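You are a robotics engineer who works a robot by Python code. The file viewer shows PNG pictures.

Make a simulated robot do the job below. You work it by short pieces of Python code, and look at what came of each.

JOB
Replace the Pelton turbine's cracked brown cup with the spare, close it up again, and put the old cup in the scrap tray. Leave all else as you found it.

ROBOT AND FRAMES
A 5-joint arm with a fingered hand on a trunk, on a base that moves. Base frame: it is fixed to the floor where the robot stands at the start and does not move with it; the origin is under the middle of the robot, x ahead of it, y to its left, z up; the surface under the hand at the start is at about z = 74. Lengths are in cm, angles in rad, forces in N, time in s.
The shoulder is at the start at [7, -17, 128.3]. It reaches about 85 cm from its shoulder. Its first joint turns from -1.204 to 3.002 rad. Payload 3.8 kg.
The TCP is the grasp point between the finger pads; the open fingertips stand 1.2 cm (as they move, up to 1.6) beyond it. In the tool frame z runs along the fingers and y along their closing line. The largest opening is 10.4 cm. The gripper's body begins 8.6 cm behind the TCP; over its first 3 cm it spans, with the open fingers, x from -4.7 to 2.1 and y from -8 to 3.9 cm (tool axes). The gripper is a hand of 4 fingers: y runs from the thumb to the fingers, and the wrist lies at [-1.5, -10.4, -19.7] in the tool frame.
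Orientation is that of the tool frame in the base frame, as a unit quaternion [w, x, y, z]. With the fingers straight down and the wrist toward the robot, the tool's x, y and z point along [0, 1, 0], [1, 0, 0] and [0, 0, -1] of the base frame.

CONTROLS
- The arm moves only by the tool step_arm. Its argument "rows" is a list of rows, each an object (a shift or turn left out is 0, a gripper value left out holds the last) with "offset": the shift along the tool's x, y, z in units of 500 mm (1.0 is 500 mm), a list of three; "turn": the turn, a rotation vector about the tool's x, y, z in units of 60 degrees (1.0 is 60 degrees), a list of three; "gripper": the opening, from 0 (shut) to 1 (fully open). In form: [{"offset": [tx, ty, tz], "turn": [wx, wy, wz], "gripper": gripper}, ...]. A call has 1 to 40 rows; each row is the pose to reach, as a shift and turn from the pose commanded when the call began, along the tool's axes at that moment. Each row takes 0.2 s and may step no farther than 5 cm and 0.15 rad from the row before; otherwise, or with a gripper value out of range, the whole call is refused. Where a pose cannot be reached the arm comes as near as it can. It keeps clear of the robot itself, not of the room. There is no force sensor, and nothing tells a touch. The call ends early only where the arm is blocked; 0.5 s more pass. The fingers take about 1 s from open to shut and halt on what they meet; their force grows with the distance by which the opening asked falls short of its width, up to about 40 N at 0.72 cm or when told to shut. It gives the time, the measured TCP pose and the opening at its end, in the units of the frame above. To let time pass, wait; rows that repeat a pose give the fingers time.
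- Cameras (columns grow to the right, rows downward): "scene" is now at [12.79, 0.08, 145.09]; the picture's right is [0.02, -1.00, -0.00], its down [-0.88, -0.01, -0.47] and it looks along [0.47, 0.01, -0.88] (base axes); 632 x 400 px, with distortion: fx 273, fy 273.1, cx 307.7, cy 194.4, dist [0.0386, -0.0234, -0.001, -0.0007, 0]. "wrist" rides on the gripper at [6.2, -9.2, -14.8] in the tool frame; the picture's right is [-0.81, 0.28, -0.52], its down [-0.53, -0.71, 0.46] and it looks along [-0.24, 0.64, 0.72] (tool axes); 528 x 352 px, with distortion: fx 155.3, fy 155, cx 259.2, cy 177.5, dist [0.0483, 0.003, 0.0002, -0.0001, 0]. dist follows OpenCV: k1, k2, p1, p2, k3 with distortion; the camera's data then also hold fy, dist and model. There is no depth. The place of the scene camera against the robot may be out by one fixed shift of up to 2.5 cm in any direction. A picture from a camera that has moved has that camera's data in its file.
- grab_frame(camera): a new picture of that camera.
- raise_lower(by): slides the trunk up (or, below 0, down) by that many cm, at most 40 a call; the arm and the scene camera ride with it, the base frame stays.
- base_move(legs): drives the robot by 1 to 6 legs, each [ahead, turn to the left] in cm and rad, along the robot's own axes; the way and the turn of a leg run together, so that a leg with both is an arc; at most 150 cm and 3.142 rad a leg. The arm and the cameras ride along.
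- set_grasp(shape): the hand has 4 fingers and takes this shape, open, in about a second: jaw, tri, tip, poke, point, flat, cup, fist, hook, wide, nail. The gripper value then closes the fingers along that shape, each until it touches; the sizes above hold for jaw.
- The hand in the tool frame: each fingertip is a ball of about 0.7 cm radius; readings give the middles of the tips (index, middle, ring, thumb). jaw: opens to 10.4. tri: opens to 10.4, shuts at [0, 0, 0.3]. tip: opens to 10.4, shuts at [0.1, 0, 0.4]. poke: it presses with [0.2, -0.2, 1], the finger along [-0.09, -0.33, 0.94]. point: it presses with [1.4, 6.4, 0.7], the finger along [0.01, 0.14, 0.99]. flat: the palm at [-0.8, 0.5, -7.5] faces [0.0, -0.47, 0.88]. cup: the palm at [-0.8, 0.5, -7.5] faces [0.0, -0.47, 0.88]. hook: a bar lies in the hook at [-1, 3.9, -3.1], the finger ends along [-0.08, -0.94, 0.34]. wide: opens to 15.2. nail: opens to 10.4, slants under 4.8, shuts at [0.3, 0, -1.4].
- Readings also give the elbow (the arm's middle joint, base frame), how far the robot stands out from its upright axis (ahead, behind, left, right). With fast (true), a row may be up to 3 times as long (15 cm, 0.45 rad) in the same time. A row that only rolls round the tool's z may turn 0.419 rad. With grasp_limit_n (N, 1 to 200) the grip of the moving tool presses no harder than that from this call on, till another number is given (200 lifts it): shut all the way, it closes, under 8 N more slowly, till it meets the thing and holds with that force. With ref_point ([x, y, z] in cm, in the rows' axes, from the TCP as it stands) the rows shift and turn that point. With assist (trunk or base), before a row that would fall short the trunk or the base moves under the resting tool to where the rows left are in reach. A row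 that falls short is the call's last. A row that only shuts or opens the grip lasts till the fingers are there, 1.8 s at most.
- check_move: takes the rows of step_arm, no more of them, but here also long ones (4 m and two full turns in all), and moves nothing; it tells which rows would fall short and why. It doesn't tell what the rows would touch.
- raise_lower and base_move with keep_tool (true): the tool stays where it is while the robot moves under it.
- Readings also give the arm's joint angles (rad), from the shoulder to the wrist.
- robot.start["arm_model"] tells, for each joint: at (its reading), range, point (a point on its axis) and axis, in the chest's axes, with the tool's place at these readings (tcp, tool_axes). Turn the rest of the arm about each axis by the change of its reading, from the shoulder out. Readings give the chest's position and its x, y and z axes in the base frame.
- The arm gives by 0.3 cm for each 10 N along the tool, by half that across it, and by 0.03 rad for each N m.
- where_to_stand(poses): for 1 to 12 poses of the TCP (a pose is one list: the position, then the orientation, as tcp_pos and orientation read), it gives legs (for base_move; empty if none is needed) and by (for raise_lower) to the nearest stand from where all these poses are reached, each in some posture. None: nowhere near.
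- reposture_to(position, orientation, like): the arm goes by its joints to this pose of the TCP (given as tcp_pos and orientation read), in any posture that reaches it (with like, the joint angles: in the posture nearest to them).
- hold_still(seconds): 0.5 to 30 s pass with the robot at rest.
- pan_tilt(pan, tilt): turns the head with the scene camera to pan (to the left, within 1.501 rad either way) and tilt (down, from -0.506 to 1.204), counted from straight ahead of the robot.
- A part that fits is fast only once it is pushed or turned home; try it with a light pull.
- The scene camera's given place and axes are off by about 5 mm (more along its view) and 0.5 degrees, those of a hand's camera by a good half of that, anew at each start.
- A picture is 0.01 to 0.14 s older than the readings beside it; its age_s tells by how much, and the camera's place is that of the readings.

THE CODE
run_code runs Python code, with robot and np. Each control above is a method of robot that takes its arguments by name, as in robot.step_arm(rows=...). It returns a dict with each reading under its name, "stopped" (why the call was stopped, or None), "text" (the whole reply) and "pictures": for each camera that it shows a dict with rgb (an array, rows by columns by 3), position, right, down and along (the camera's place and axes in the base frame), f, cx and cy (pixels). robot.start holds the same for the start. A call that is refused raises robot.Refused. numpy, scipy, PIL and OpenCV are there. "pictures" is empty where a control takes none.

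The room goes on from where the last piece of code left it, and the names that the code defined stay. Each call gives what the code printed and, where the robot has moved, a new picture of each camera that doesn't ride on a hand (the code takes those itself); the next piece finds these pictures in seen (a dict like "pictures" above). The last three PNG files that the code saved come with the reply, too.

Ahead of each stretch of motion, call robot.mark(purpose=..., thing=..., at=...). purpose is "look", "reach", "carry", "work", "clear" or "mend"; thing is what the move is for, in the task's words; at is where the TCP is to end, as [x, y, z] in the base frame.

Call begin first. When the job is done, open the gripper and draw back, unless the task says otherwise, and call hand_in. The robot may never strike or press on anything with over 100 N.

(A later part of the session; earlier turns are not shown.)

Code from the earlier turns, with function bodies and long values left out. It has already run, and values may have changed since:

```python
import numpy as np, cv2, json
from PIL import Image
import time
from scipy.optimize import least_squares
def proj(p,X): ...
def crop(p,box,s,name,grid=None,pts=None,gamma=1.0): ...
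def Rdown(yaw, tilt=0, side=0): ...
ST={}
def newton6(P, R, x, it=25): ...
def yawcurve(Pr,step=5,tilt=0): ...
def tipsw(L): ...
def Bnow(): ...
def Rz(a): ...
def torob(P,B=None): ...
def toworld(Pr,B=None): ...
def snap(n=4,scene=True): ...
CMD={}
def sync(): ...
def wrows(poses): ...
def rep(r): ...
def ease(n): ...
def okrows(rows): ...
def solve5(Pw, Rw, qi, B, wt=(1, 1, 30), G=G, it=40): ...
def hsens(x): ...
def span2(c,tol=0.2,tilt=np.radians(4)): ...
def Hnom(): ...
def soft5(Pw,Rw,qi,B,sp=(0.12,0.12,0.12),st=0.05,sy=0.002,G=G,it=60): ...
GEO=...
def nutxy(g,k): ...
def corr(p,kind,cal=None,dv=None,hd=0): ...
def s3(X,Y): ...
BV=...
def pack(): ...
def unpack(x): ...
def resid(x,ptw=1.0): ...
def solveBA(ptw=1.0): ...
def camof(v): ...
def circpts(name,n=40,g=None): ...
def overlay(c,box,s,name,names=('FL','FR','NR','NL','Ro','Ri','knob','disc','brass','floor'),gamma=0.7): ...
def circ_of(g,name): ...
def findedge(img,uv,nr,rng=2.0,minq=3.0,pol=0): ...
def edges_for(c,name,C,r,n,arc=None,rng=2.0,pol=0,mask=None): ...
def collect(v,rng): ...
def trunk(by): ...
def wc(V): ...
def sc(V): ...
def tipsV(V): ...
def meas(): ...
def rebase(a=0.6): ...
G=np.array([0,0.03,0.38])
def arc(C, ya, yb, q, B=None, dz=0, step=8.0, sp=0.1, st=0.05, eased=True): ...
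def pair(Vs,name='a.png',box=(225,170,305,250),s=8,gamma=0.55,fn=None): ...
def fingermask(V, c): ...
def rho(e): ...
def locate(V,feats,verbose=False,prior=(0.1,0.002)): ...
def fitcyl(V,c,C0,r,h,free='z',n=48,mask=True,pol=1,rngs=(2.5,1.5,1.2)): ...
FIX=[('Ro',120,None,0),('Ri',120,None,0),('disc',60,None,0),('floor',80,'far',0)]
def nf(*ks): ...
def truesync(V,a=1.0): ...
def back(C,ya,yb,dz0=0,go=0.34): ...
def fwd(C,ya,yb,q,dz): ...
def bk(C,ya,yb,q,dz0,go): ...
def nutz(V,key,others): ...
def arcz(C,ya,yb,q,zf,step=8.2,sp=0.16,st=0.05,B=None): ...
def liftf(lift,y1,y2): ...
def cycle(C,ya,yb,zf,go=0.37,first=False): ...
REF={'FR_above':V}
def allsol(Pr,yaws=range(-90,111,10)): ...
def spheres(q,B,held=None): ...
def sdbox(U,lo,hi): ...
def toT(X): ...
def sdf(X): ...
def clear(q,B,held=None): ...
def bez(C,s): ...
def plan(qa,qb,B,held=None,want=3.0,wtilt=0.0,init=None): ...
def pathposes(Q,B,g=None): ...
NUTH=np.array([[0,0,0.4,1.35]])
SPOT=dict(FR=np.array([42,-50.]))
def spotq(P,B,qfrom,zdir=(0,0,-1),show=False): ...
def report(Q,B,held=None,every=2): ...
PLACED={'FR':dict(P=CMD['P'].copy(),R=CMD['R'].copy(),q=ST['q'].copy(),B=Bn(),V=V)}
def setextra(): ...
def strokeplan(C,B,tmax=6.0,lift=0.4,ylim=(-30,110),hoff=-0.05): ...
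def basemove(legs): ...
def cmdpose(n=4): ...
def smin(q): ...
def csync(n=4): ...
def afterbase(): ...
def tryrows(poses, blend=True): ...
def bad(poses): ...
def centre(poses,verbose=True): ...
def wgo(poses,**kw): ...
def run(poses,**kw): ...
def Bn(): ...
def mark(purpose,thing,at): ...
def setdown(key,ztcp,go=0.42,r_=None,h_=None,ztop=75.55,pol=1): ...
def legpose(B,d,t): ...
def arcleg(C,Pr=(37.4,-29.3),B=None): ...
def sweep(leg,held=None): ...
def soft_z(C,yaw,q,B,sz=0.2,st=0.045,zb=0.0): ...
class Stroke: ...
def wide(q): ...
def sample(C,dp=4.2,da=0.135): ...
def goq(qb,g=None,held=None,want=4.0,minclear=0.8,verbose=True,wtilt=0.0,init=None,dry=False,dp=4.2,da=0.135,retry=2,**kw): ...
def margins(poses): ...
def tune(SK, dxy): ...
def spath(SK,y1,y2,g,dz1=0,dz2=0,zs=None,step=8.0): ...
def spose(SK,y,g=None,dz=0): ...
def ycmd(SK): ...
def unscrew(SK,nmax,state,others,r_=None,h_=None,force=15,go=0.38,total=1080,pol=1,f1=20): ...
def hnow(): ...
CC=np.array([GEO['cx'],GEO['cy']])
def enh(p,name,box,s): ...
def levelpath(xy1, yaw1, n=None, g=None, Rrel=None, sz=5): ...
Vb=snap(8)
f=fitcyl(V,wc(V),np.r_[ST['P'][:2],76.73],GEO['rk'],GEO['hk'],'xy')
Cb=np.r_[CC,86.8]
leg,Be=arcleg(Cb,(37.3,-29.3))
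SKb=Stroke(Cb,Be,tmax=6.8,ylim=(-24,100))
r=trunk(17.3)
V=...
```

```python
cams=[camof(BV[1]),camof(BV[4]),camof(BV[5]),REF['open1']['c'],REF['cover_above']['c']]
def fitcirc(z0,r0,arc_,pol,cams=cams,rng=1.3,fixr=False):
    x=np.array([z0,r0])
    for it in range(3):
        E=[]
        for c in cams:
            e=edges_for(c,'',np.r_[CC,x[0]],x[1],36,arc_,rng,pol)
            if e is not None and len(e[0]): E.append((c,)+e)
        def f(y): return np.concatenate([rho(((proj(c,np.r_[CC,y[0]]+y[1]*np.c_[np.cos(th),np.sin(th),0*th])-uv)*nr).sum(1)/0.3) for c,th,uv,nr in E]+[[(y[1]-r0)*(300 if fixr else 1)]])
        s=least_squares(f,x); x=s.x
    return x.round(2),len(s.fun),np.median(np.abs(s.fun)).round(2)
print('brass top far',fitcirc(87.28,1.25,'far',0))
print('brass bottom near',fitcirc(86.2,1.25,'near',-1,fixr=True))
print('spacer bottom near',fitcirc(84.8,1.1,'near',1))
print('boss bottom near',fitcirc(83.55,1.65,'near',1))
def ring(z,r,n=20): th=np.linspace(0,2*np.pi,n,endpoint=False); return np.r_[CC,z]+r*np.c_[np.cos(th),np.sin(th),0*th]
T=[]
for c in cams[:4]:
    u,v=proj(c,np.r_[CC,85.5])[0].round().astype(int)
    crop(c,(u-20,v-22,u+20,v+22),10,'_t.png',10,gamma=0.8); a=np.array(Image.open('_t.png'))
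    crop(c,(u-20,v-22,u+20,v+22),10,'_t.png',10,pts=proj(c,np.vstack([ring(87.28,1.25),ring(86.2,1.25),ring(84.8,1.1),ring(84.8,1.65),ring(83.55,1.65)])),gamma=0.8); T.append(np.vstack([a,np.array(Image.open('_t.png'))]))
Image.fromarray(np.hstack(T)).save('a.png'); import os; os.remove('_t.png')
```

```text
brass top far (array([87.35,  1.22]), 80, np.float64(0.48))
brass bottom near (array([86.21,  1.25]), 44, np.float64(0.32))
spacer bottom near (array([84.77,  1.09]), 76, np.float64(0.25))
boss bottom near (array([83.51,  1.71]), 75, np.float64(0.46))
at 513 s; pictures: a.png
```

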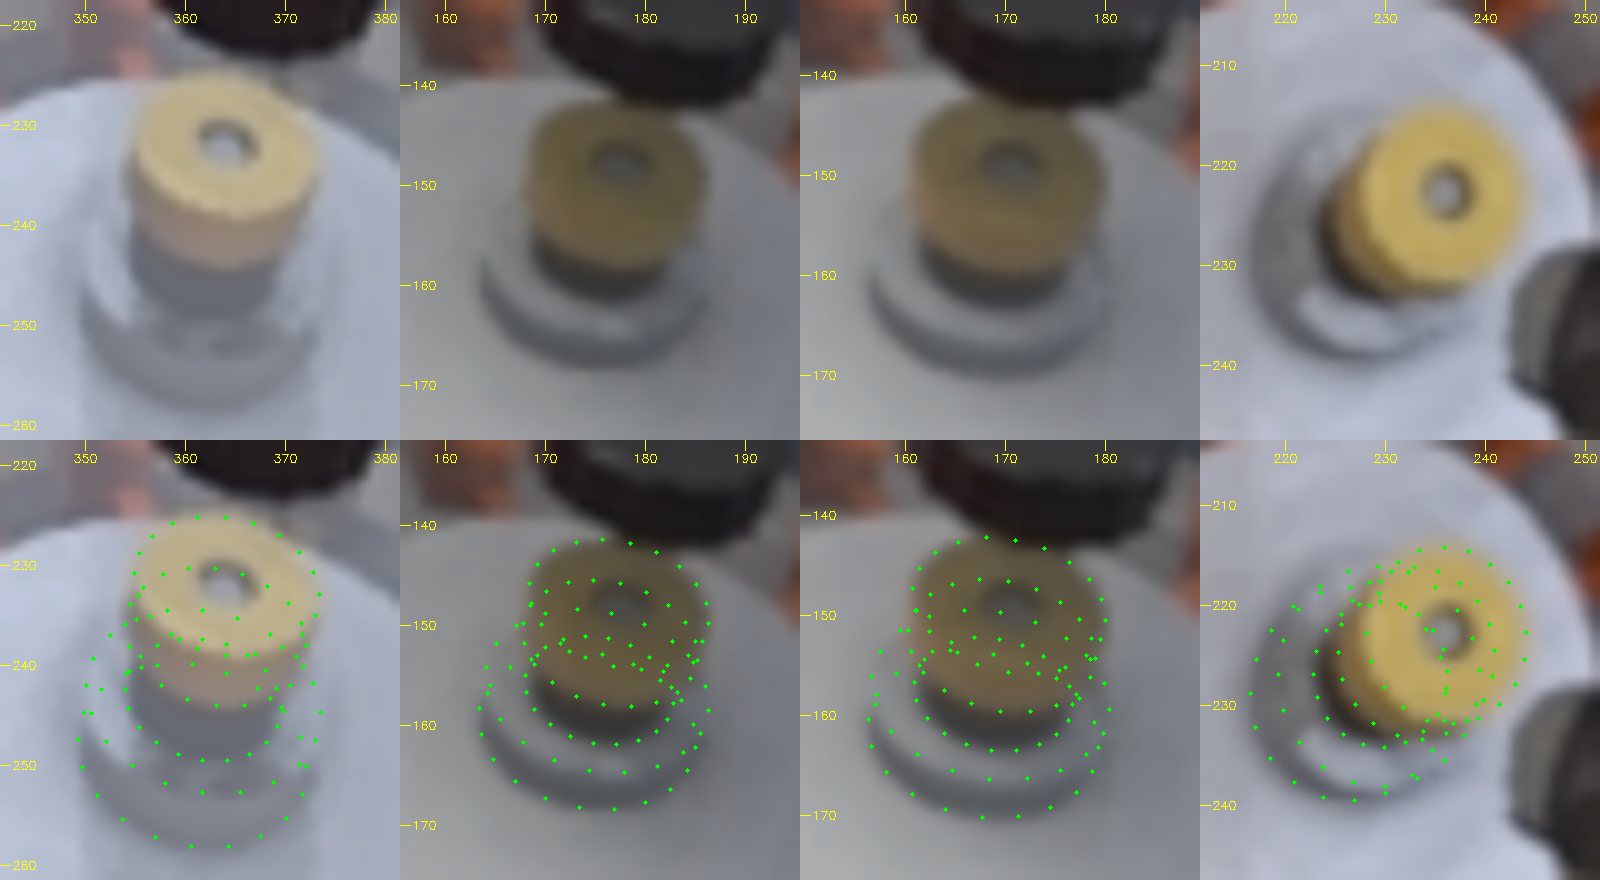

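```python
GEO['zb']=87.33; GEO['rb']=1.23
_circ2=circ_of
def circ_of(g,name):
    if name=='brass_b': return np.r_[g['cx'],g['cy'],g['zb']-1.1],g['rb']
    return _circ2(g,name)
Cb=np.r_[CC,86.9]
SK=Stroke(Cb,Bn(),tmax=6.8,ylim=(-14,100)); print(SK,Hnom())
r=goq(SK.q(SK.ya),g=(0.5,0.42),want=2.5)
if r and not r['short']:
    V=snap(6,scene=False); c=locate(V,FIX,True); REF['open2']=V; print(CMD['P'])
    if np.linalg.norm((V['Pt']+V['Rt']@G)[:2]-Cb[:2])<0.6:
        r=trunk(SK.h-hnow()); csync(); rep(r)
        V=snap(4,scene=False); c=locate(V,FIX,True); err=V['Pt']-CMD['P']; print(err,Bn()); REF['open3']=V
        tune(SK,-0.4*err[:2]); crop(c,(130,110,330,330),6,'a.png',20,gamma=0.8)
```

```text
h 124.87 hump 125.07 at 40, yaw -12..100 -12:0.03/2.7 0:0.12/5.2 12:0.20/4.2 24:0.08/0.9 36:-0.17/0.9 48:-0.09/0.6 60:0.13/1.7 72:0.23/4.2 84:0.24/5.8 96:0.20/6.3 131.1
0 [41.4 -2.1 93.7] tilt 1 yaw 80 [-0.9   1.9   2.21 -0.34  1.51] clear 5.1 (2)
4 [41.5 -2.4 93.5] tilt 6 yaw 57 [-1.    2.13  2.31 -0.69  2.04] clear 4.8 (0)
8 [41.4 -2.3 93.5] tilt 3 yaw 40 [-1.11  2.32  2.38 -0.99  2.49] clear 4.9 (0)
t 514.7 P [41.49 -2.26 93.56] yaw 40.0 err [0.066 0.028 0.066] [0.004 0.002 0.003] q [-1.105  2.323  2.374 -0.988  2.491] h 130.97 g 4.46
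n 226 mad 0.1 dv [-0.041  0.065 -0.001  0.001  0.001 -0.   ] TCP [41.464 -2.21  93.57 ]
[41.424 -2.288 93.494]
t 516.0 P [41.4  -2.29 87.24] yaw 40.0 err [-0.024 -0.002 -0.087] [-0.001  0.002  0.003] q [-1.108  2.327  2.374 -0.99   2.492] h 124.94 g 4.37
n 167 mad 0.14 dv [-0.005 -0.042  0.054  0.001  0.001  0.   ] TCP [41.41  -2.353 87.305]
[-0.014 -0.099  0.003] [ -4.632 -13.491   0.905 124.85 ]
lo [-0.52 -0.52 -0.37 -0.22 -0.22 -0.22 -0.22 -0.37 -0.37 -0.22 -0.22 -0.22 -0.22 -0.22 -0.22 -0.22 -0.22] 
hi [0.52 0.52 0.52 0.52 0.52 0.52 0.52 0.37 0.37 0.37 0.52 0.52 0.52 0.52 0.52 0.52 0.52] 
off [0.   0.   0.01 0.02 0.03 0.03 0.02 0.01 0.01 0.02 0.03 0.03 0.03 0.03 0.03 0.03 0.03]
at 516 s; pictures: scene, a.png
```

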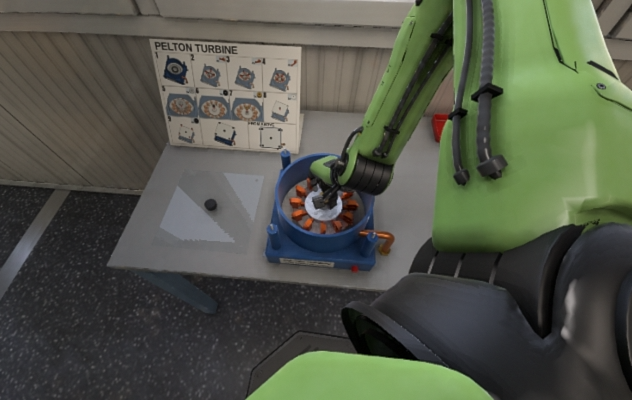

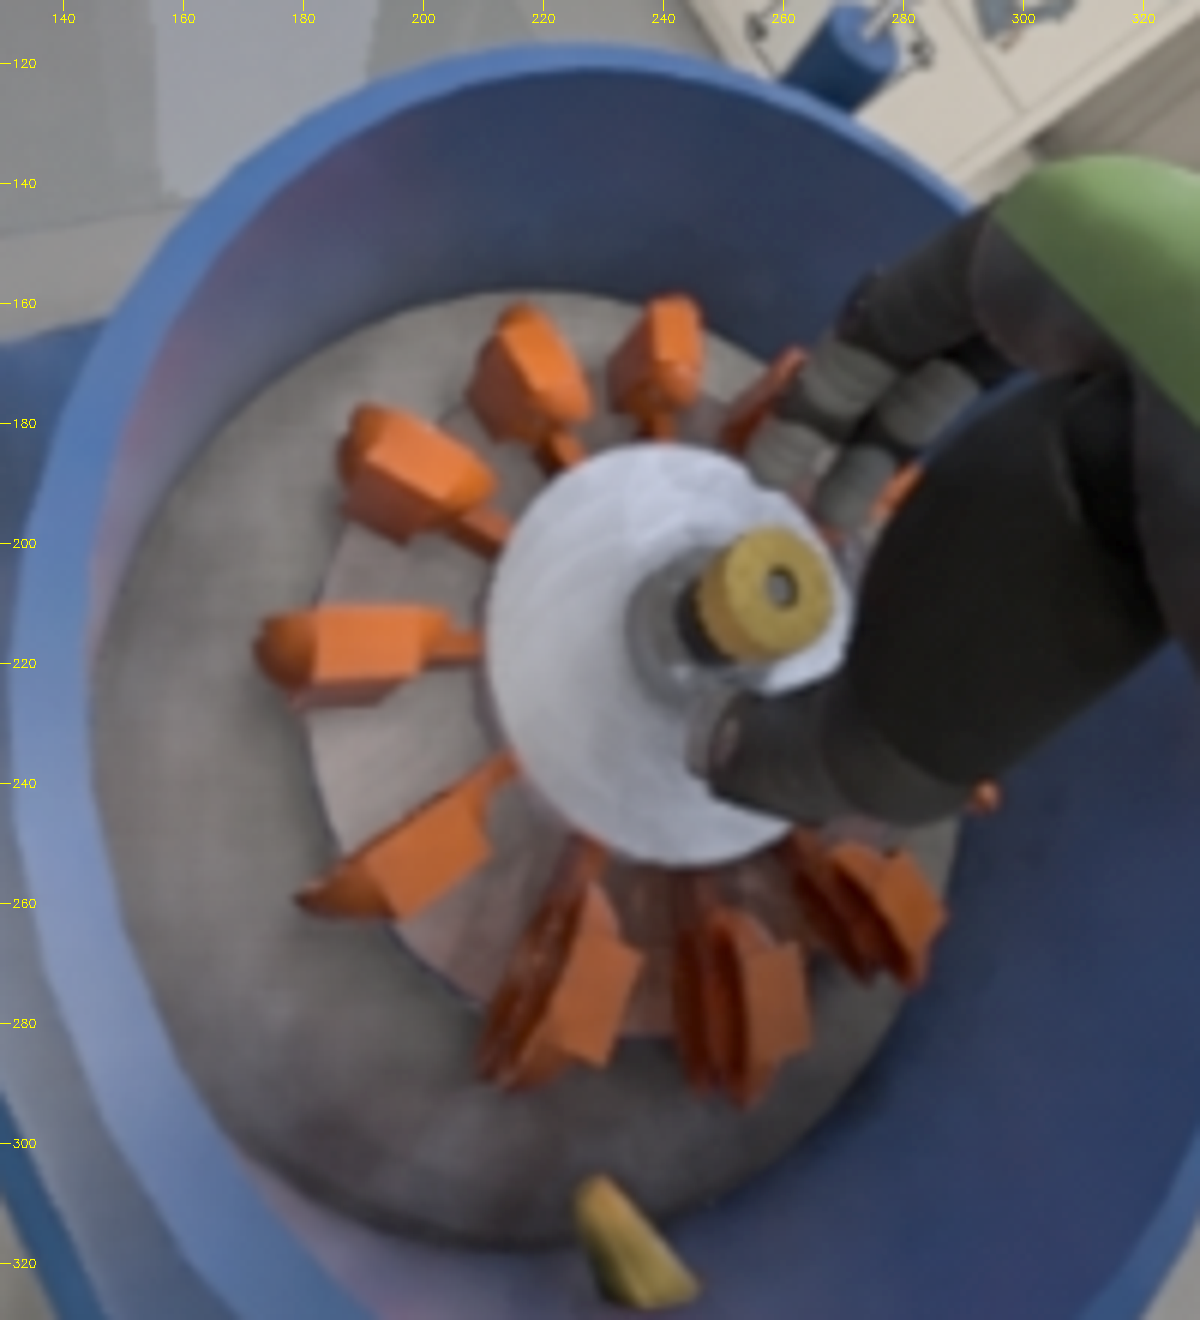

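```python
mark('work','brass nut: unscrew',Cb+[0,0,0.38])
US=dict(tot=0,z=87.35,V=[]); t0=time.time()
print(unscrew(SK,5,US,(),r_=1.23,h_=1.1,pol=-1,total=1080),time.time()-t0)
if US['V']: pair(US['V'][-4:],box=(232,190,276,230),s=9,gamma=0.8)
```

```text
112 t521 err [-0.01 -0.2   0.09] eyaw -0.001 nut z 87.22 n9 g 1.56 tips [ 0.91  1.55 -0.91  1.51 -0.05 -1.69] h 125.02
 224 t530 err [-0.03 -0.18  0.06] eyaw 0.006 nut z 87.26 n11 g 1.63 tips [ 0.91  1.55 -0.91  1.51 -0.15 -1.91] h 124.84
 336 t540 err [-0.02 -0.16  0.06] eyaw -0.001 nut z 87.30 n9 g 1.72 tips [ 0.97  1.43 -0.91  1.51 -0.04 -1.7 ] h 124.87
 448 t549 err [-0.01 -0.21  0.05] eyaw 0.006 nut z 87.35 n9 g 1.62 tips [ 0.97  1.43 -0.71  1.58 -0.04 -1.7 ] h 125.06
 560 t558 err [-0.03 -0.19  0.05] eyaw -0.001 nut z 87.39 n8 g 1.62 tips [ 1.01  1.35 -0.92  1.56 -0.04 -1.7 ] h 124.82
more 74.43356227874756
at 558 s; pictures: scene, a.png
```

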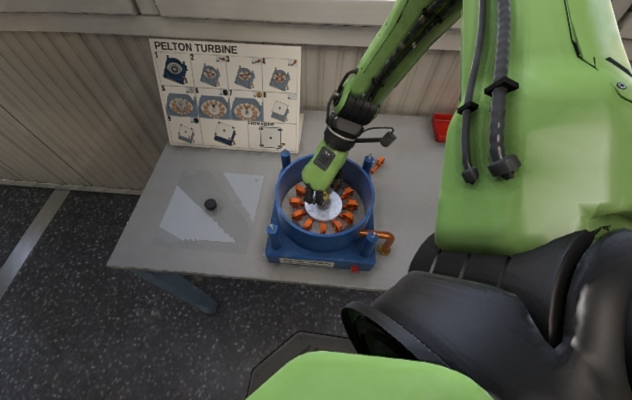

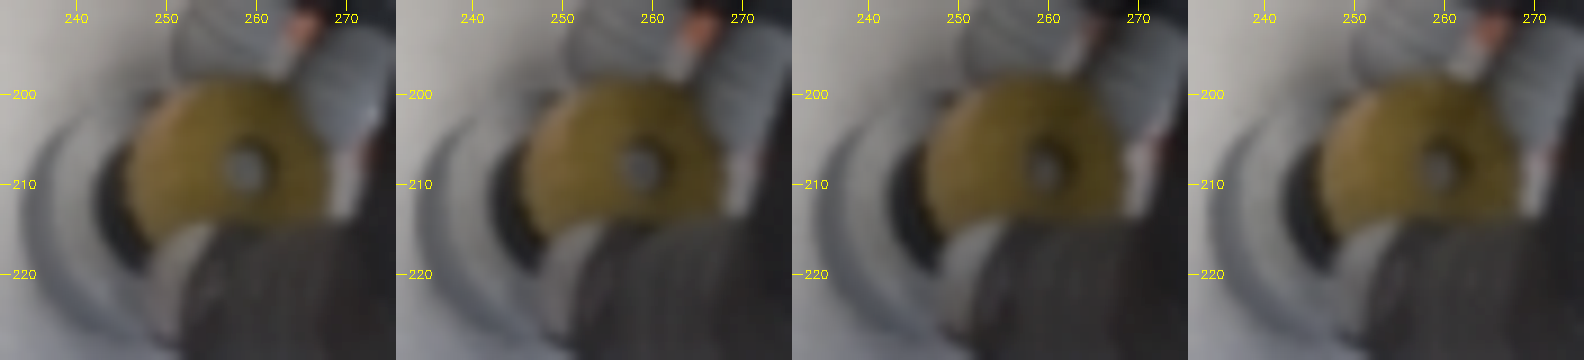

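```python
for k in range(7):
    z0=US['z']; res=unscrew(SK,1,US,(),r_=1.23,h_=1.1,pol=-1,total=880)
    if res in('short','refused') or US['z']-z0>0.2: break
print(res); pair(US['V'][-4:],box=(232,190,276,230),s=9,gamma=0.8)
```

```text
672 t567 err [ 0.02 -0.1  -0.11] eyaw -0.001 nut z 87.41 n9 g 1.68 tips [ 1.01  1.35 -0.92  1.68 -0.13 -1.77] h 124.83
 784 t576 err [-0.07 -0.01 -0.04] eyaw 0.004 nut z 87.45 n9 g 1.73 tips [ 0.86  1.4  -0.81  1.52  0.03 -1.73] h 124.78
 896 t585 err [-0.01 -0.04 -0.27] eyaw 0.004 nut z 87.50 n10 g 1.63 tips [ 0.86  1.4  -0.88  1.47  0.03 -1.73] h 125.0
1008 t595 err [ 0.02 -0.02 -0.26] eyaw 0.002 nut z 87.55 n10 g 1.78 tips [ 0.88  1.54 -0.88  1.47 -0.02 -1.72] h 125.0
1120 t604 err [ 0.03 -0.02 -0.3 ] eyaw -0.001 nut z 87.58 n10 g 1.85 tips [ 0.89  1.44 -0.88  1.47 -0.02 -1.72] h 124.78
1232 t613 err [ 0.02 -0.05 -0.28] eyaw 0.002 nut z 87.60 n9 g 1.72 tips [ 0.89  1.44 -1.02  1.54  0.05 -1.72] h 124.8
1344 t623 err [-0.    0.05 -0.34] eyaw -0.001 nut z 87.64 n8 g 1.67 tips [ 0.98  1.38 -1.06  1.47  0.13 -1.72] h 124.77
check
at 623 s; pictures: scene, a.png
```

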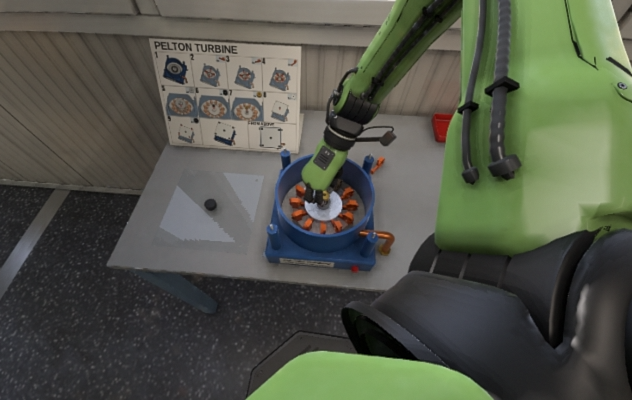

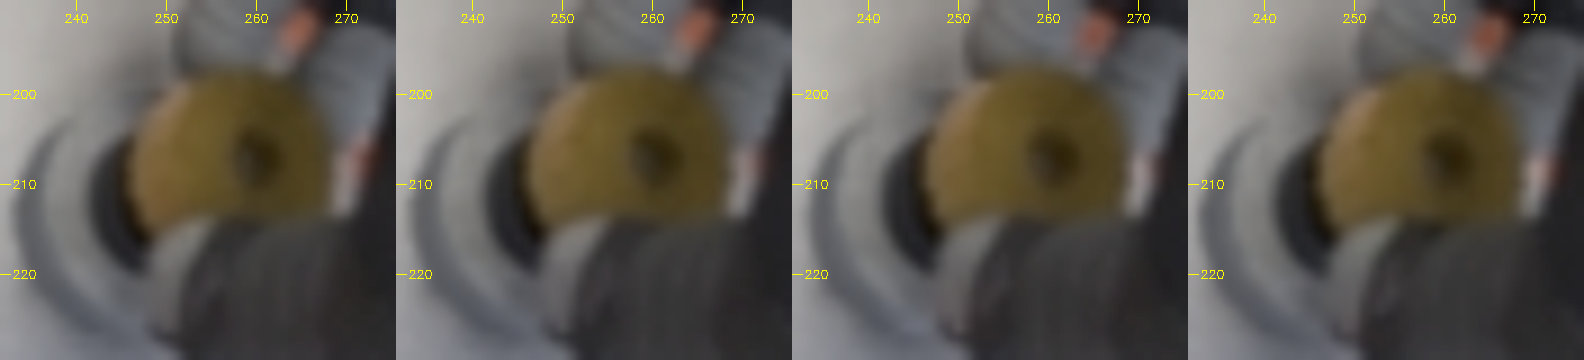

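```python
for k in range(3):
    z0=US['z']; res=unscrew(SK,1,US,(),r_=1.23,h_=1.1,pol=-1,total=880)
    if res in('short','refused') or US['z']-z0>0.18: break
print(res); pair(US['V'][-4:],box=(232,190,276,230),s=9,gamma=0.8)
```

```text
1456 t632 err [ 0.05  0.04 -0.36] eyaw 0.002 nut z 87.67 n9 g 1.74 tips [ 1.    1.53 -0.9   1.65  0.11 -1.69] h 124.88
1568 t641 err [-0.    0.07 -0.16] eyaw -0.003 nut z 88.20 n8 g 1.48 tips [ 1.    1.41 -0.73  1.48  0.11 -1.69] h 124.8
check
at 641 s; pictures: scene, a.png
```

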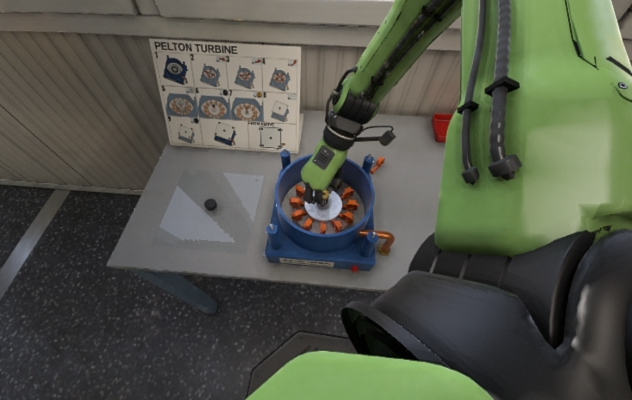

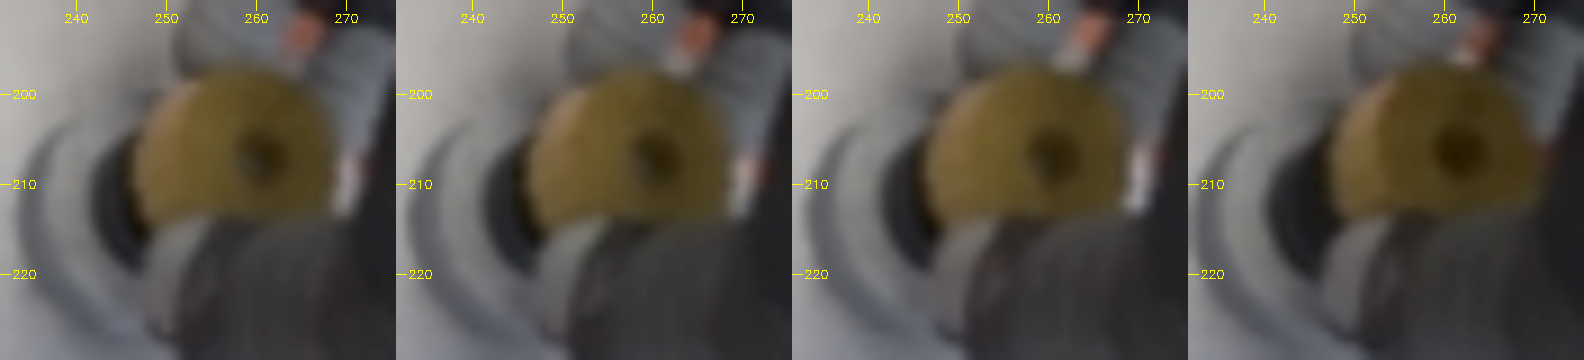

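```python
SPOT.update(brass=np.array([45,-31.]),spacer=np.array([51.5,-35.5]),disc=np.array([55.,-26]))
mark('carry','brass nut, to the table',np.r_[SPOT['brass'],75.2])
BRASS_TURN=US['tot']
r=trunk(5.6); csync(); rep(r)
V=snap(6,scene=False); c=locate(V,FIX,True); REF['brass_above']=V; crop(c,(205,180,285,250),12,'b.png',10,gamma=0.7)
S=spotq(np.r_[SPOT['brass'],75.2+2.2],Bn(),ST['q'],show=True)
r=goq(S[0],held=NUTH,dry=True)
```

```text
t 642.7 P [41.4  -2.21 93.24] yaw 151.7 err [-0.033  0.042 -0.188] [ 0.002  0.006 -0.001] q [-1.031  2.335  1.874  0.494  0.738] h 130.38 g 1.54
n 228 mad 0.09 dv [ 0.01   0.013 -0.051 -0.001  0.002  0.   ] TCP [41.437 -2.176 93.195]
  sol [-1.098  1.233  1.399  0.49   0.794] yaw(robot) 29
  sol [-0.941  1.007  1.913 -1.114  2.167] yaw(robot) -78
0 [41.5 -2.4 93.5] tilt 5 yaw 151 [-1.03  2.32  1.85  0.54  0.74] clear 4.3 (14)
4 [ 46.6 -10.1  95.6] tilt 14 yaw 138 [-1.06  2.03  1.47  1.11  0.8 ] clear 4.3 (2)
8 [ 50.3 -21.3  89.3] tilt 14 yaw 111 [-1.06  1.61  1.27  1.06  0.82] clear 5.5 (4)
12 [ 46.7 -29.7  79.3] tilt 3 yaw 86 [-1.09  1.29  1.35  0.62  0.8 ] clear 3.5 (14)
14 [ 45.  -31.   77.4] tilt 0 yaw 81 [-1.1   1.23  1.4   0.49  0.79] clear 1.6 (14)
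NOT RUN 1.5999999999975016 15
at 643 s; pictures: scene, b.png
```

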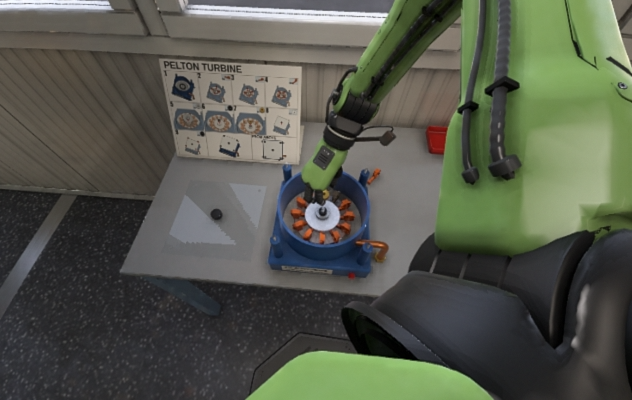

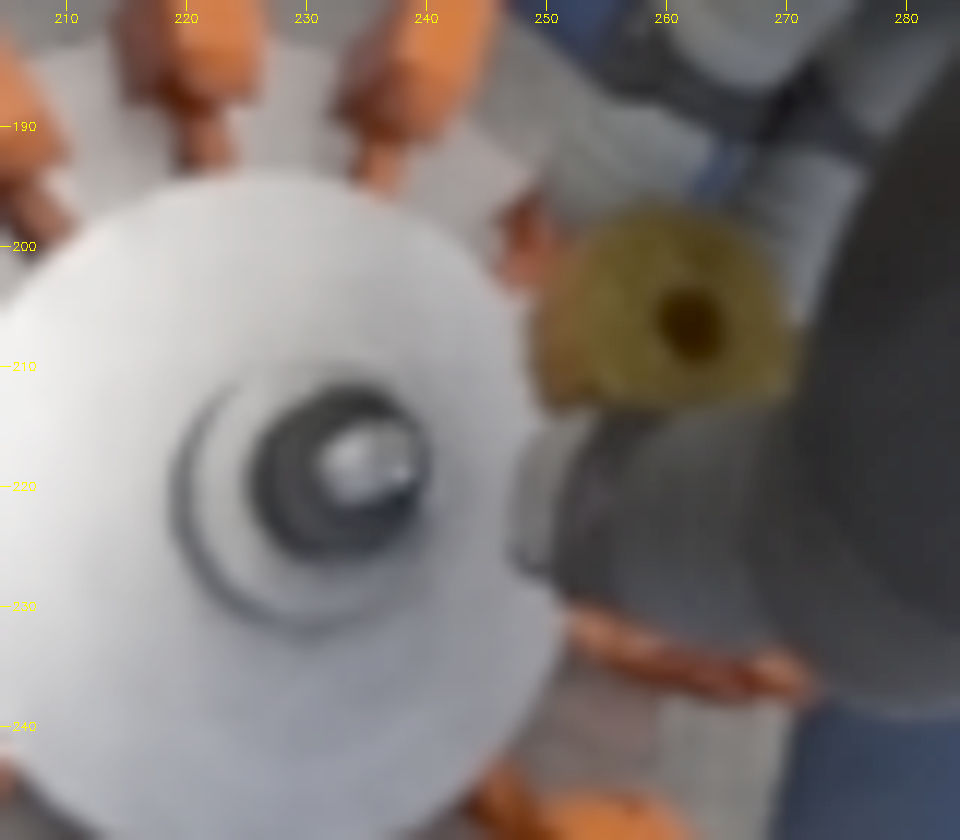

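```python
cb=REF['brass_above']['c']
print('spacer top',fitcirc(85.8,1.09,'far',1,cams=[cb],fixr=True),'bottom',fitcirc(84.8,1.09,'near',1,cams=[cb],fixr=True))
r=goq(S[0],held=NUTH,verbose=False)
if r and not r['short']: setdown('brass',75.22,r_=1.23,h_=1.1,pol=0)
```

```text
spacer top (array([85.78,  1.09]), 18, np.float64(0.26)) bottom (array([84.83,  1.09]), 16, np.float64(0.11))
t 646.1 P [ 44.81 -30.84  77.42] yaw 81.3 err [-0.19  0.16  0.02] [-0.    -0.     0.001] q [-1.098  1.234  1.407  0.482  0.794] h 130.38 g 1.57
t 646.9 P [ 44.95 -30.78  75.26] yaw 81.3 err [-0.05   0.22   0.031] [-0.002 -0.002  0.001] q [-1.098  1.236  1.403  0.483  0.796] h 128.23 g 1.52
t 648.3 P [ 44.96 -30.78  75.24] yaw 81.3 err [-0.04   0.22   0.011] [-0.    -0.002  0.001] q [-1.098  1.236  1.405  0.483  0.796] h 128.37 g 4.31
(array([ 45.259, -30.717,  75.55 ]), 24, np.float64(0.7))
at 648 s; pictures: scene, a.png
```

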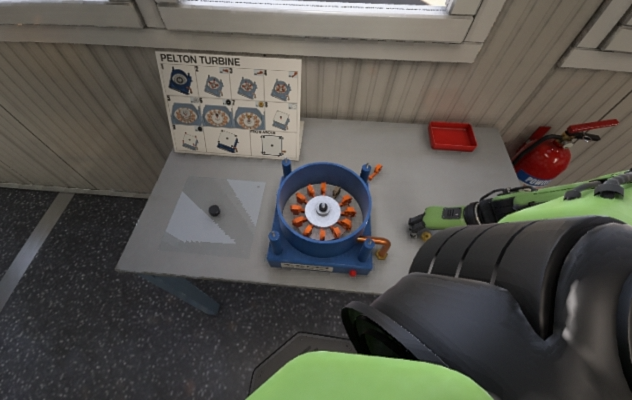

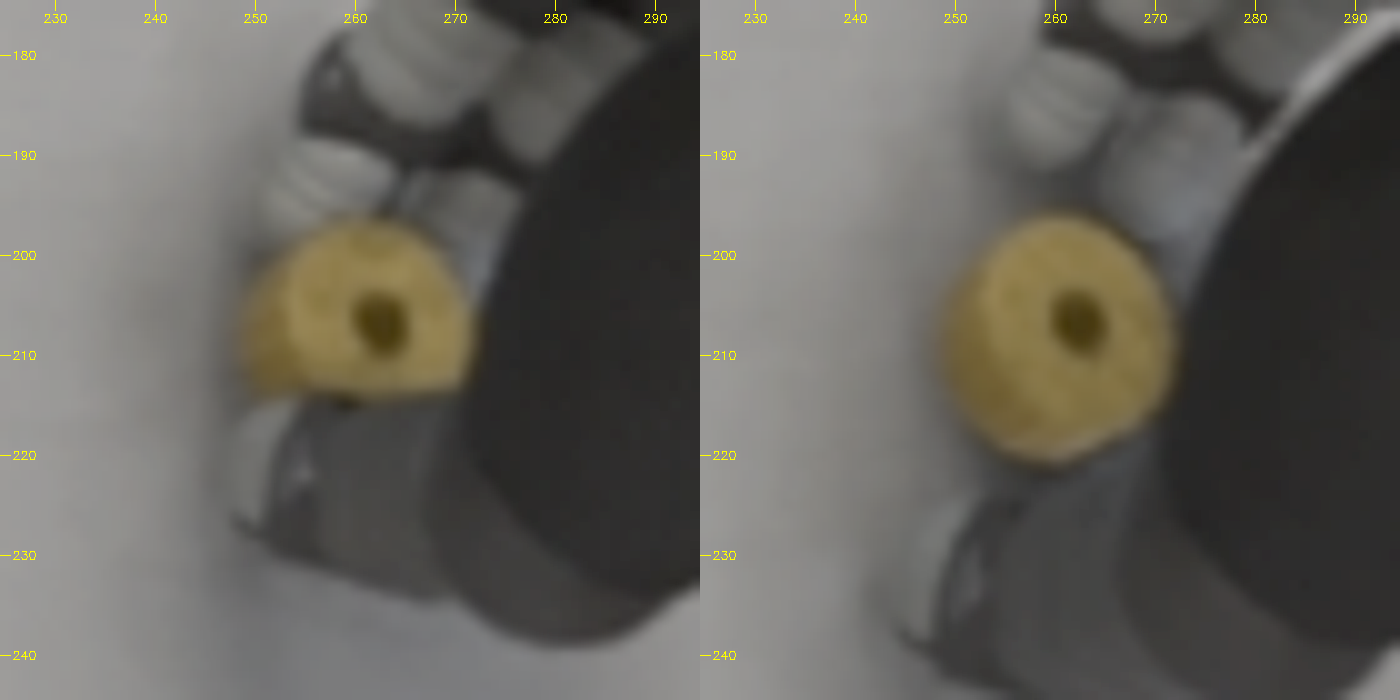

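```python
def upright(Cxy,yaw,B=None):
    # joints that hold the tool upright with its grasp point over Cxy at robot yaw (deg); returns q and trunk-minus-TCP height
    B=Bn() if B is None else B; Rw=Rdown(np.radians(yaw)); Pr=torob(np.r_[Cxy,90],B)-np.r_[(Rw@G)[:2],0]
    cv=yawcurve(Pr); x=min(cv,key=lambda k:abs(k[0]-yaw))[1]; x,ok=newton6(Pr,Rw,x); return x[:5],x[5]-90
def descend(C,ztcp,feats=None,gain=0.8,n=4):
    # trunk down to the wanted TCP height by the hand camera; returns the remaining error of the grasp point
    feats=FIX if feats is None else feats
    V=snap(n,scene=False); locate(V,feats); z=(V['Pt'][2]+CMD['P'][2])/2; print('above: true',V['Pt'],'cmd',CMD['P'])
    r=trunk(ztcp-z); csync(); V=snap(n,scene=False); locate(V,feats); e=np.r_[(V['Pt']+V['Rt']@G)[:2]-C[:2],V['Pt'][2]-ztcp]; print('down: err',e,'cmd',CMD['P'],'h',ST['chest'][2]); return V,e
r=trunk(2.3); csync()
V=snap(3,scene=False); f=fitcyl(V,wc(V),PLACED['brass']['C'],1.23,1.1,'xy',pol=0); print(f); PLACED['brass']['C']=f[0]; setextra()
mark('reach','black spacer on the shaft',np.r_[CC,85.9])
qa,dh=upright(CC,40); print(qa,dh,Hnom()-dh)
r=goq(qa,g=0.42)
if r and not r['short']:
    V,e=descend(CC,85.92); crop(V['c'],(215,180,295,250),12,'a.png',10,gamma=0.7)
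```

```text
(array([ 45.273, -30.918,  75.55 ]), 33, np.float64(0.55))
[-0.902  1.903  2.128 -0.135  1.342] 37.78254428546418 92.81745571453581
0 [ 45.4 -30.5  78.2] tilt 1 yaw 83 [-1.1   1.26  1.39  0.52  0.81] clear 1.5 (2)
4 [ 49.4 -23.   88.2] tilt 16 yaw 100 [-1.12  1.64  1.27  1.    1.04] clear 6.5 (4)
8 [46.7 -9.8 95.2] tilt 21 yaw 112 [-1.01  1.97  1.51  0.95  1.26] clear 4.4 (2)
12 [42.5 -3.2 92.7] tilt 6 yaw 99 [-0.92  1.94  1.96  0.19  1.33] clear 4.1 (1)
15 [41.4 -2.3 92.8] tilt 0 yaw 92 [-0.9   1.9   2.13 -0.14  1.34] clear 4.3 (2)
!! None ["out of reach, approached as far as the arm can: row 7 (row 7: the arm can't take that pose from this posture; short by 0.9 cm and 0.017 rad)"]
t 651.2 P [ 49.34 -17.71  92.55] yaw 108.1 err [ 0.176  0.047 -0.381] [-0.004  0.003  0.002] q [-1.094  1.812  1.302  1.108  1.136] h 130.59 g 4.31
t 653.8 P [41.63 -2.48 92.85] yaw 91.8 err [ 0.191 -0.166  0.083] [ 0.    -0.002 -0.001] q [-0.902  1.902  2.128 -0.136  1.342] h 130.71 g 4.31
above: true [41.611 -2.49  92.729] cmd [41.439 -2.314 92.767]
down: err [0.118 0.071 0.063] cmd [41.486 -2.386 85.922] h 123.7
at 655 s; pictures: scene, a.png
```

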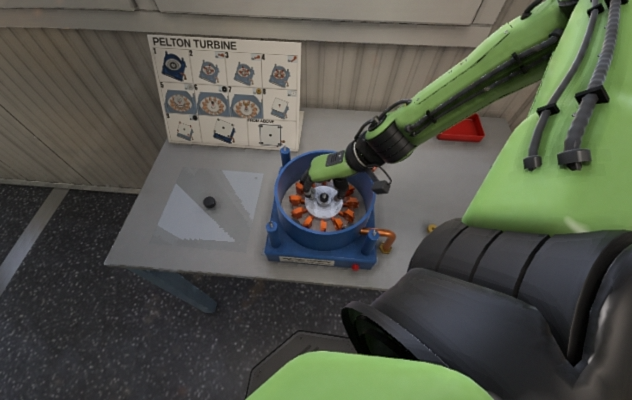

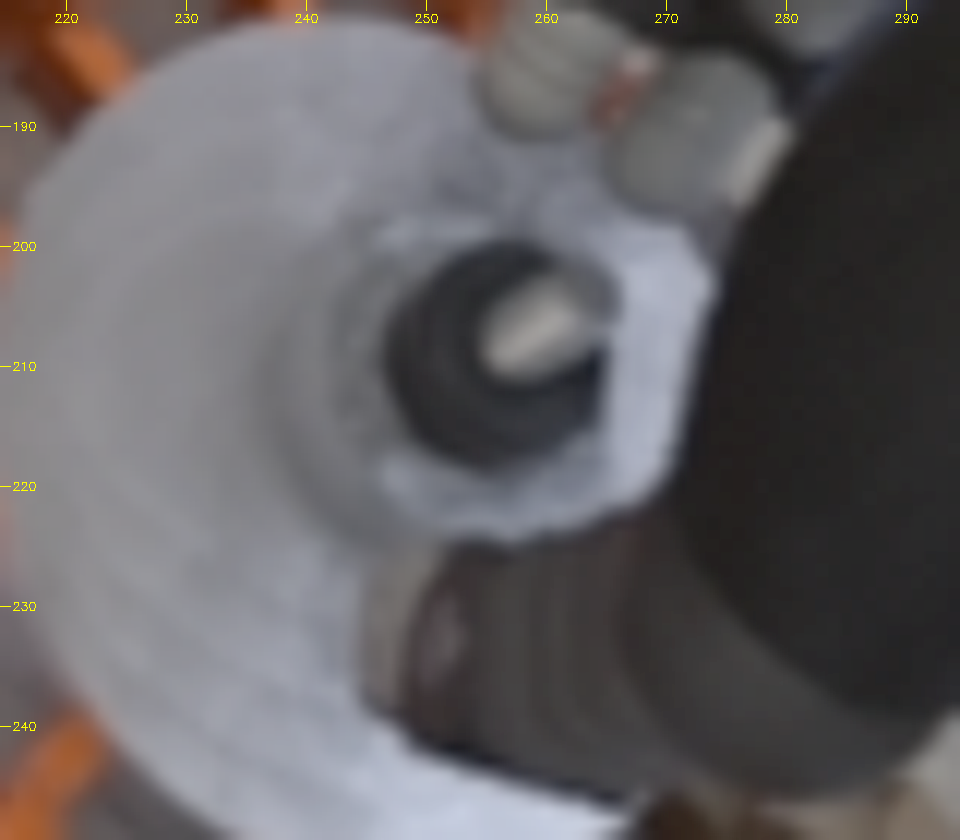

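```python
P1=CMD['P']-0.8*e-[0,0,0.03]
r=run([(P1,CMD['R']),(P1,CMD['R'],0.0)],grasp_limit_n=10); rep(r); print(ST['tips'])
V=snap(8,scene=False); c=locate(V,FIX,True); REF['spacer_grip']=V; crop(c,(215,180,295,250),12,'a.png',10,gamma=0.7)
```

```text
t 657.2 P [41.38 -2.35 85.82] yaw 91.8 err [-0.011  0.093 -0.021] [-0. -0. -0.] q [-0.902  1.901  2.131 -0.138  1.34 ] h 123.69 g 1.27
[[ 0.92  1.13  0.43]
 [-0.94  1.37  0.45]
 [-2.47 -0.7  -6.07]
 [-0.08 -1.47  0.35]]
n 148 mad 0.17 dv [ 0.013  0.003  0.027 -0.001  0.002  0.   ] TCP [41.419 -2.329 85.869]
at 657 s; pictures: scene, a.png
```

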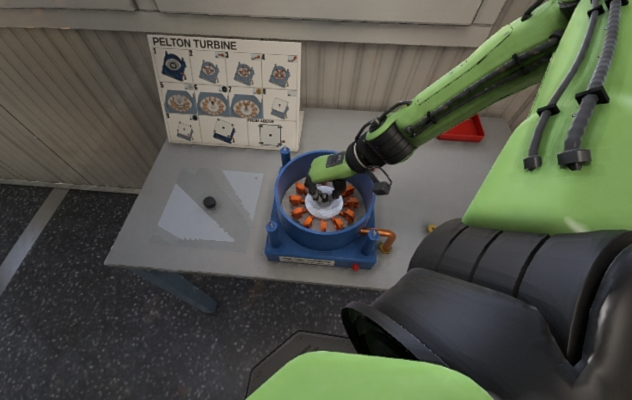

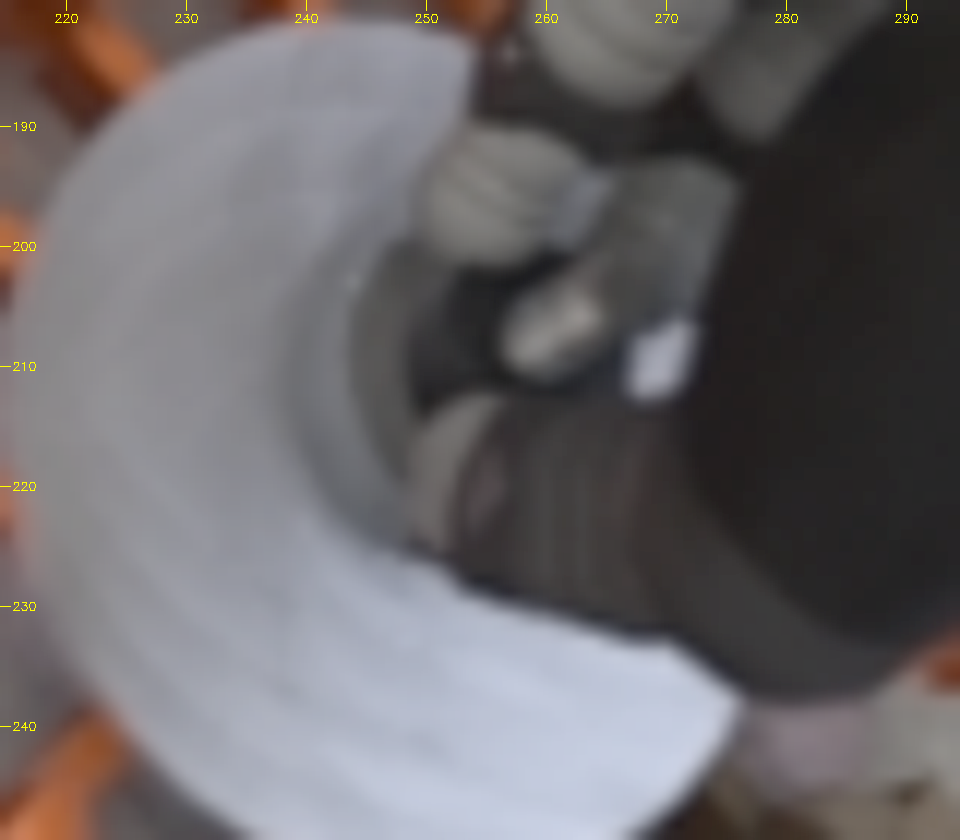

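```python
mark('carry','black spacer, to the table',np.r_[SPOT['spacer'],75.2])
r=trunk(1.5); rep(r); print(ST['tips'])
V=snap(6,scene=False); c=locate(V,FIX,True); pair([REF['spacer_grip'],V],box=(230,185,280,230),s=14,gamma=0.7)
```

```text
t 658.1 P [41.36 -2.47 87.31] yaw 91.8 err [-0.031 -0.027 -0.031] [-0. -0. -0.] q [-0.902  1.901  2.131 -0.138  1.342] h 125.17 g 1.23
[[ 1.03  1.04  0.44]
 [-0.94  1.37  0.45]
 [-2.45 -0.51 -6.55]
 [ 0.06 -1.46  0.13]]
n 159 mad 0.15 dv [ 0.007 -0.025 -0.024 -0.     0.002  0.   ] TCP [41.401 -2.49  87.304]
at 658 s; pictures: scene, a.png
```

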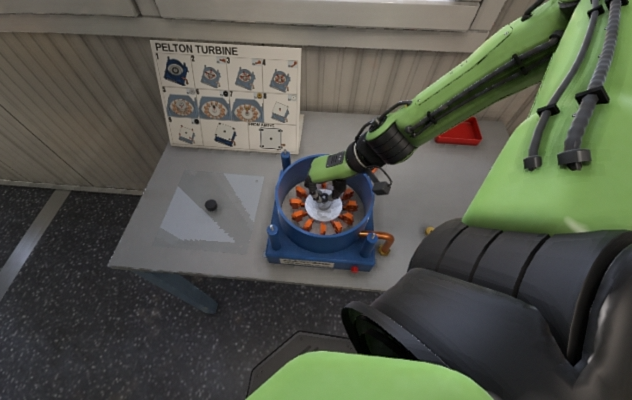

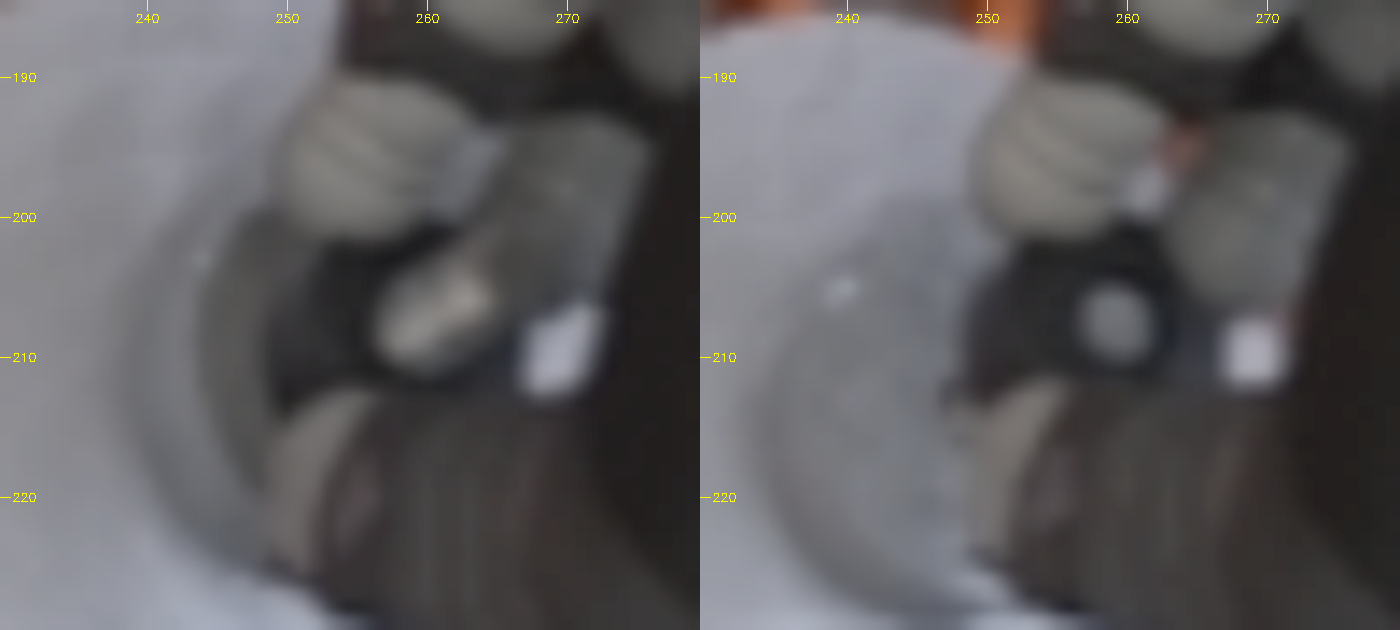

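```python
r=trunk(5.4); csync(); rep(r)
V=snap(6,scene=False); c=locate(V,FIX,True); REF['spacer_above']=V; crop(c,(205,180,285,250),12,'b.png',10,gamma=0.7)
S=spotq(np.r_[SPOT['spacer'],75.2+2.2],Bn(),ST['q'],show=True)
if ST['g']>1.0:
    r=goq(S[0],held=NUTH,dp=3.5)
    if r and not r['short']: setdown('spacer',75.22,r_=1.09,h_=1.0,ztop=75.05)
```

```text
t 659.3 P [41.47 -2.43 92.75] yaw 91.8 err [0.079 0.013 0.009] [-0. -0. -0.] q [-0.904  1.897  2.128 -0.136  1.339] h 130.69 g 1.22
n 210 mad 0.11 dv [-0.061 -0.122 -0.094 -0.     0.001  0.   ] TCP [41.422 -2.547 92.664]
  sol [-1.03   1.187  1.67  -0.75   2.226] yaw(robot) -69
  sol [-0.972  1.17   1.169  0.507  1.039] yaw(robot) 9
0 [41.5 -2.4 92.8] tilt 1 yaw 91 [-0.9   1.89  2.14 -0.18  1.34] clear 3.6 (14)
4 [43.9 -5.  94.2] tilt 16 yaw 70 [-0.89  1.81  2.36 -0.82  1.39] clear 5.5 (0)
8 [ 46.4 -12.5  95.1] tilt 26 yaw 43 [-0.92  1.67  2.45 -1.34  1.53] clear 4.1 (14)
12 [ 48.6 -22.4  89.1] tilt 22 yaw 14 [-1.    1.46  2.25 -1.38  1.79] clear 5.2 (12)
16 [ 50.6 -32.2  80.3] tilt 9 yaw -8 [-1.05  1.27  1.86 -0.99  2.09] clear 3.7 (2)
19 [ 51.5 -35.5  77.4] tilt 0 yaw -17 [-1.03  1.19  1.67 -0.75  2.23] clear 1.6 (14)
t 663.8 P [ 51.41 -35.47  77.41] yaw -17.4 err [-0.09  0.03  0.01] [ 0.007  0.    -0.003] q [-1.033  1.19   1.672 -0.749  2.234] h 130.56 g 1.31
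t 664.7 P [ 51.49 -35.49  75.35] yaw -17.2 err [-0.01   0.01   0.122] [ 0.002  0.001 -0.   ] q [-1.033  1.19   1.674 -0.752  2.231] h 128.46 g 1.31
t 666.1 P [ 51.47 -35.51  75.32] yaw -17.2 err [-0.03  -0.01   0.092] [ 0.002  0.004 -0.   ] q [-1.033  1.19   1.674 -0.752  2.231] h 128.46 g 4.4
(array([ 51.483, -35.732,  75.05 ]), 44, np.float64(0.7))
at 666 s; pictures: scene, b.png, a.png
```

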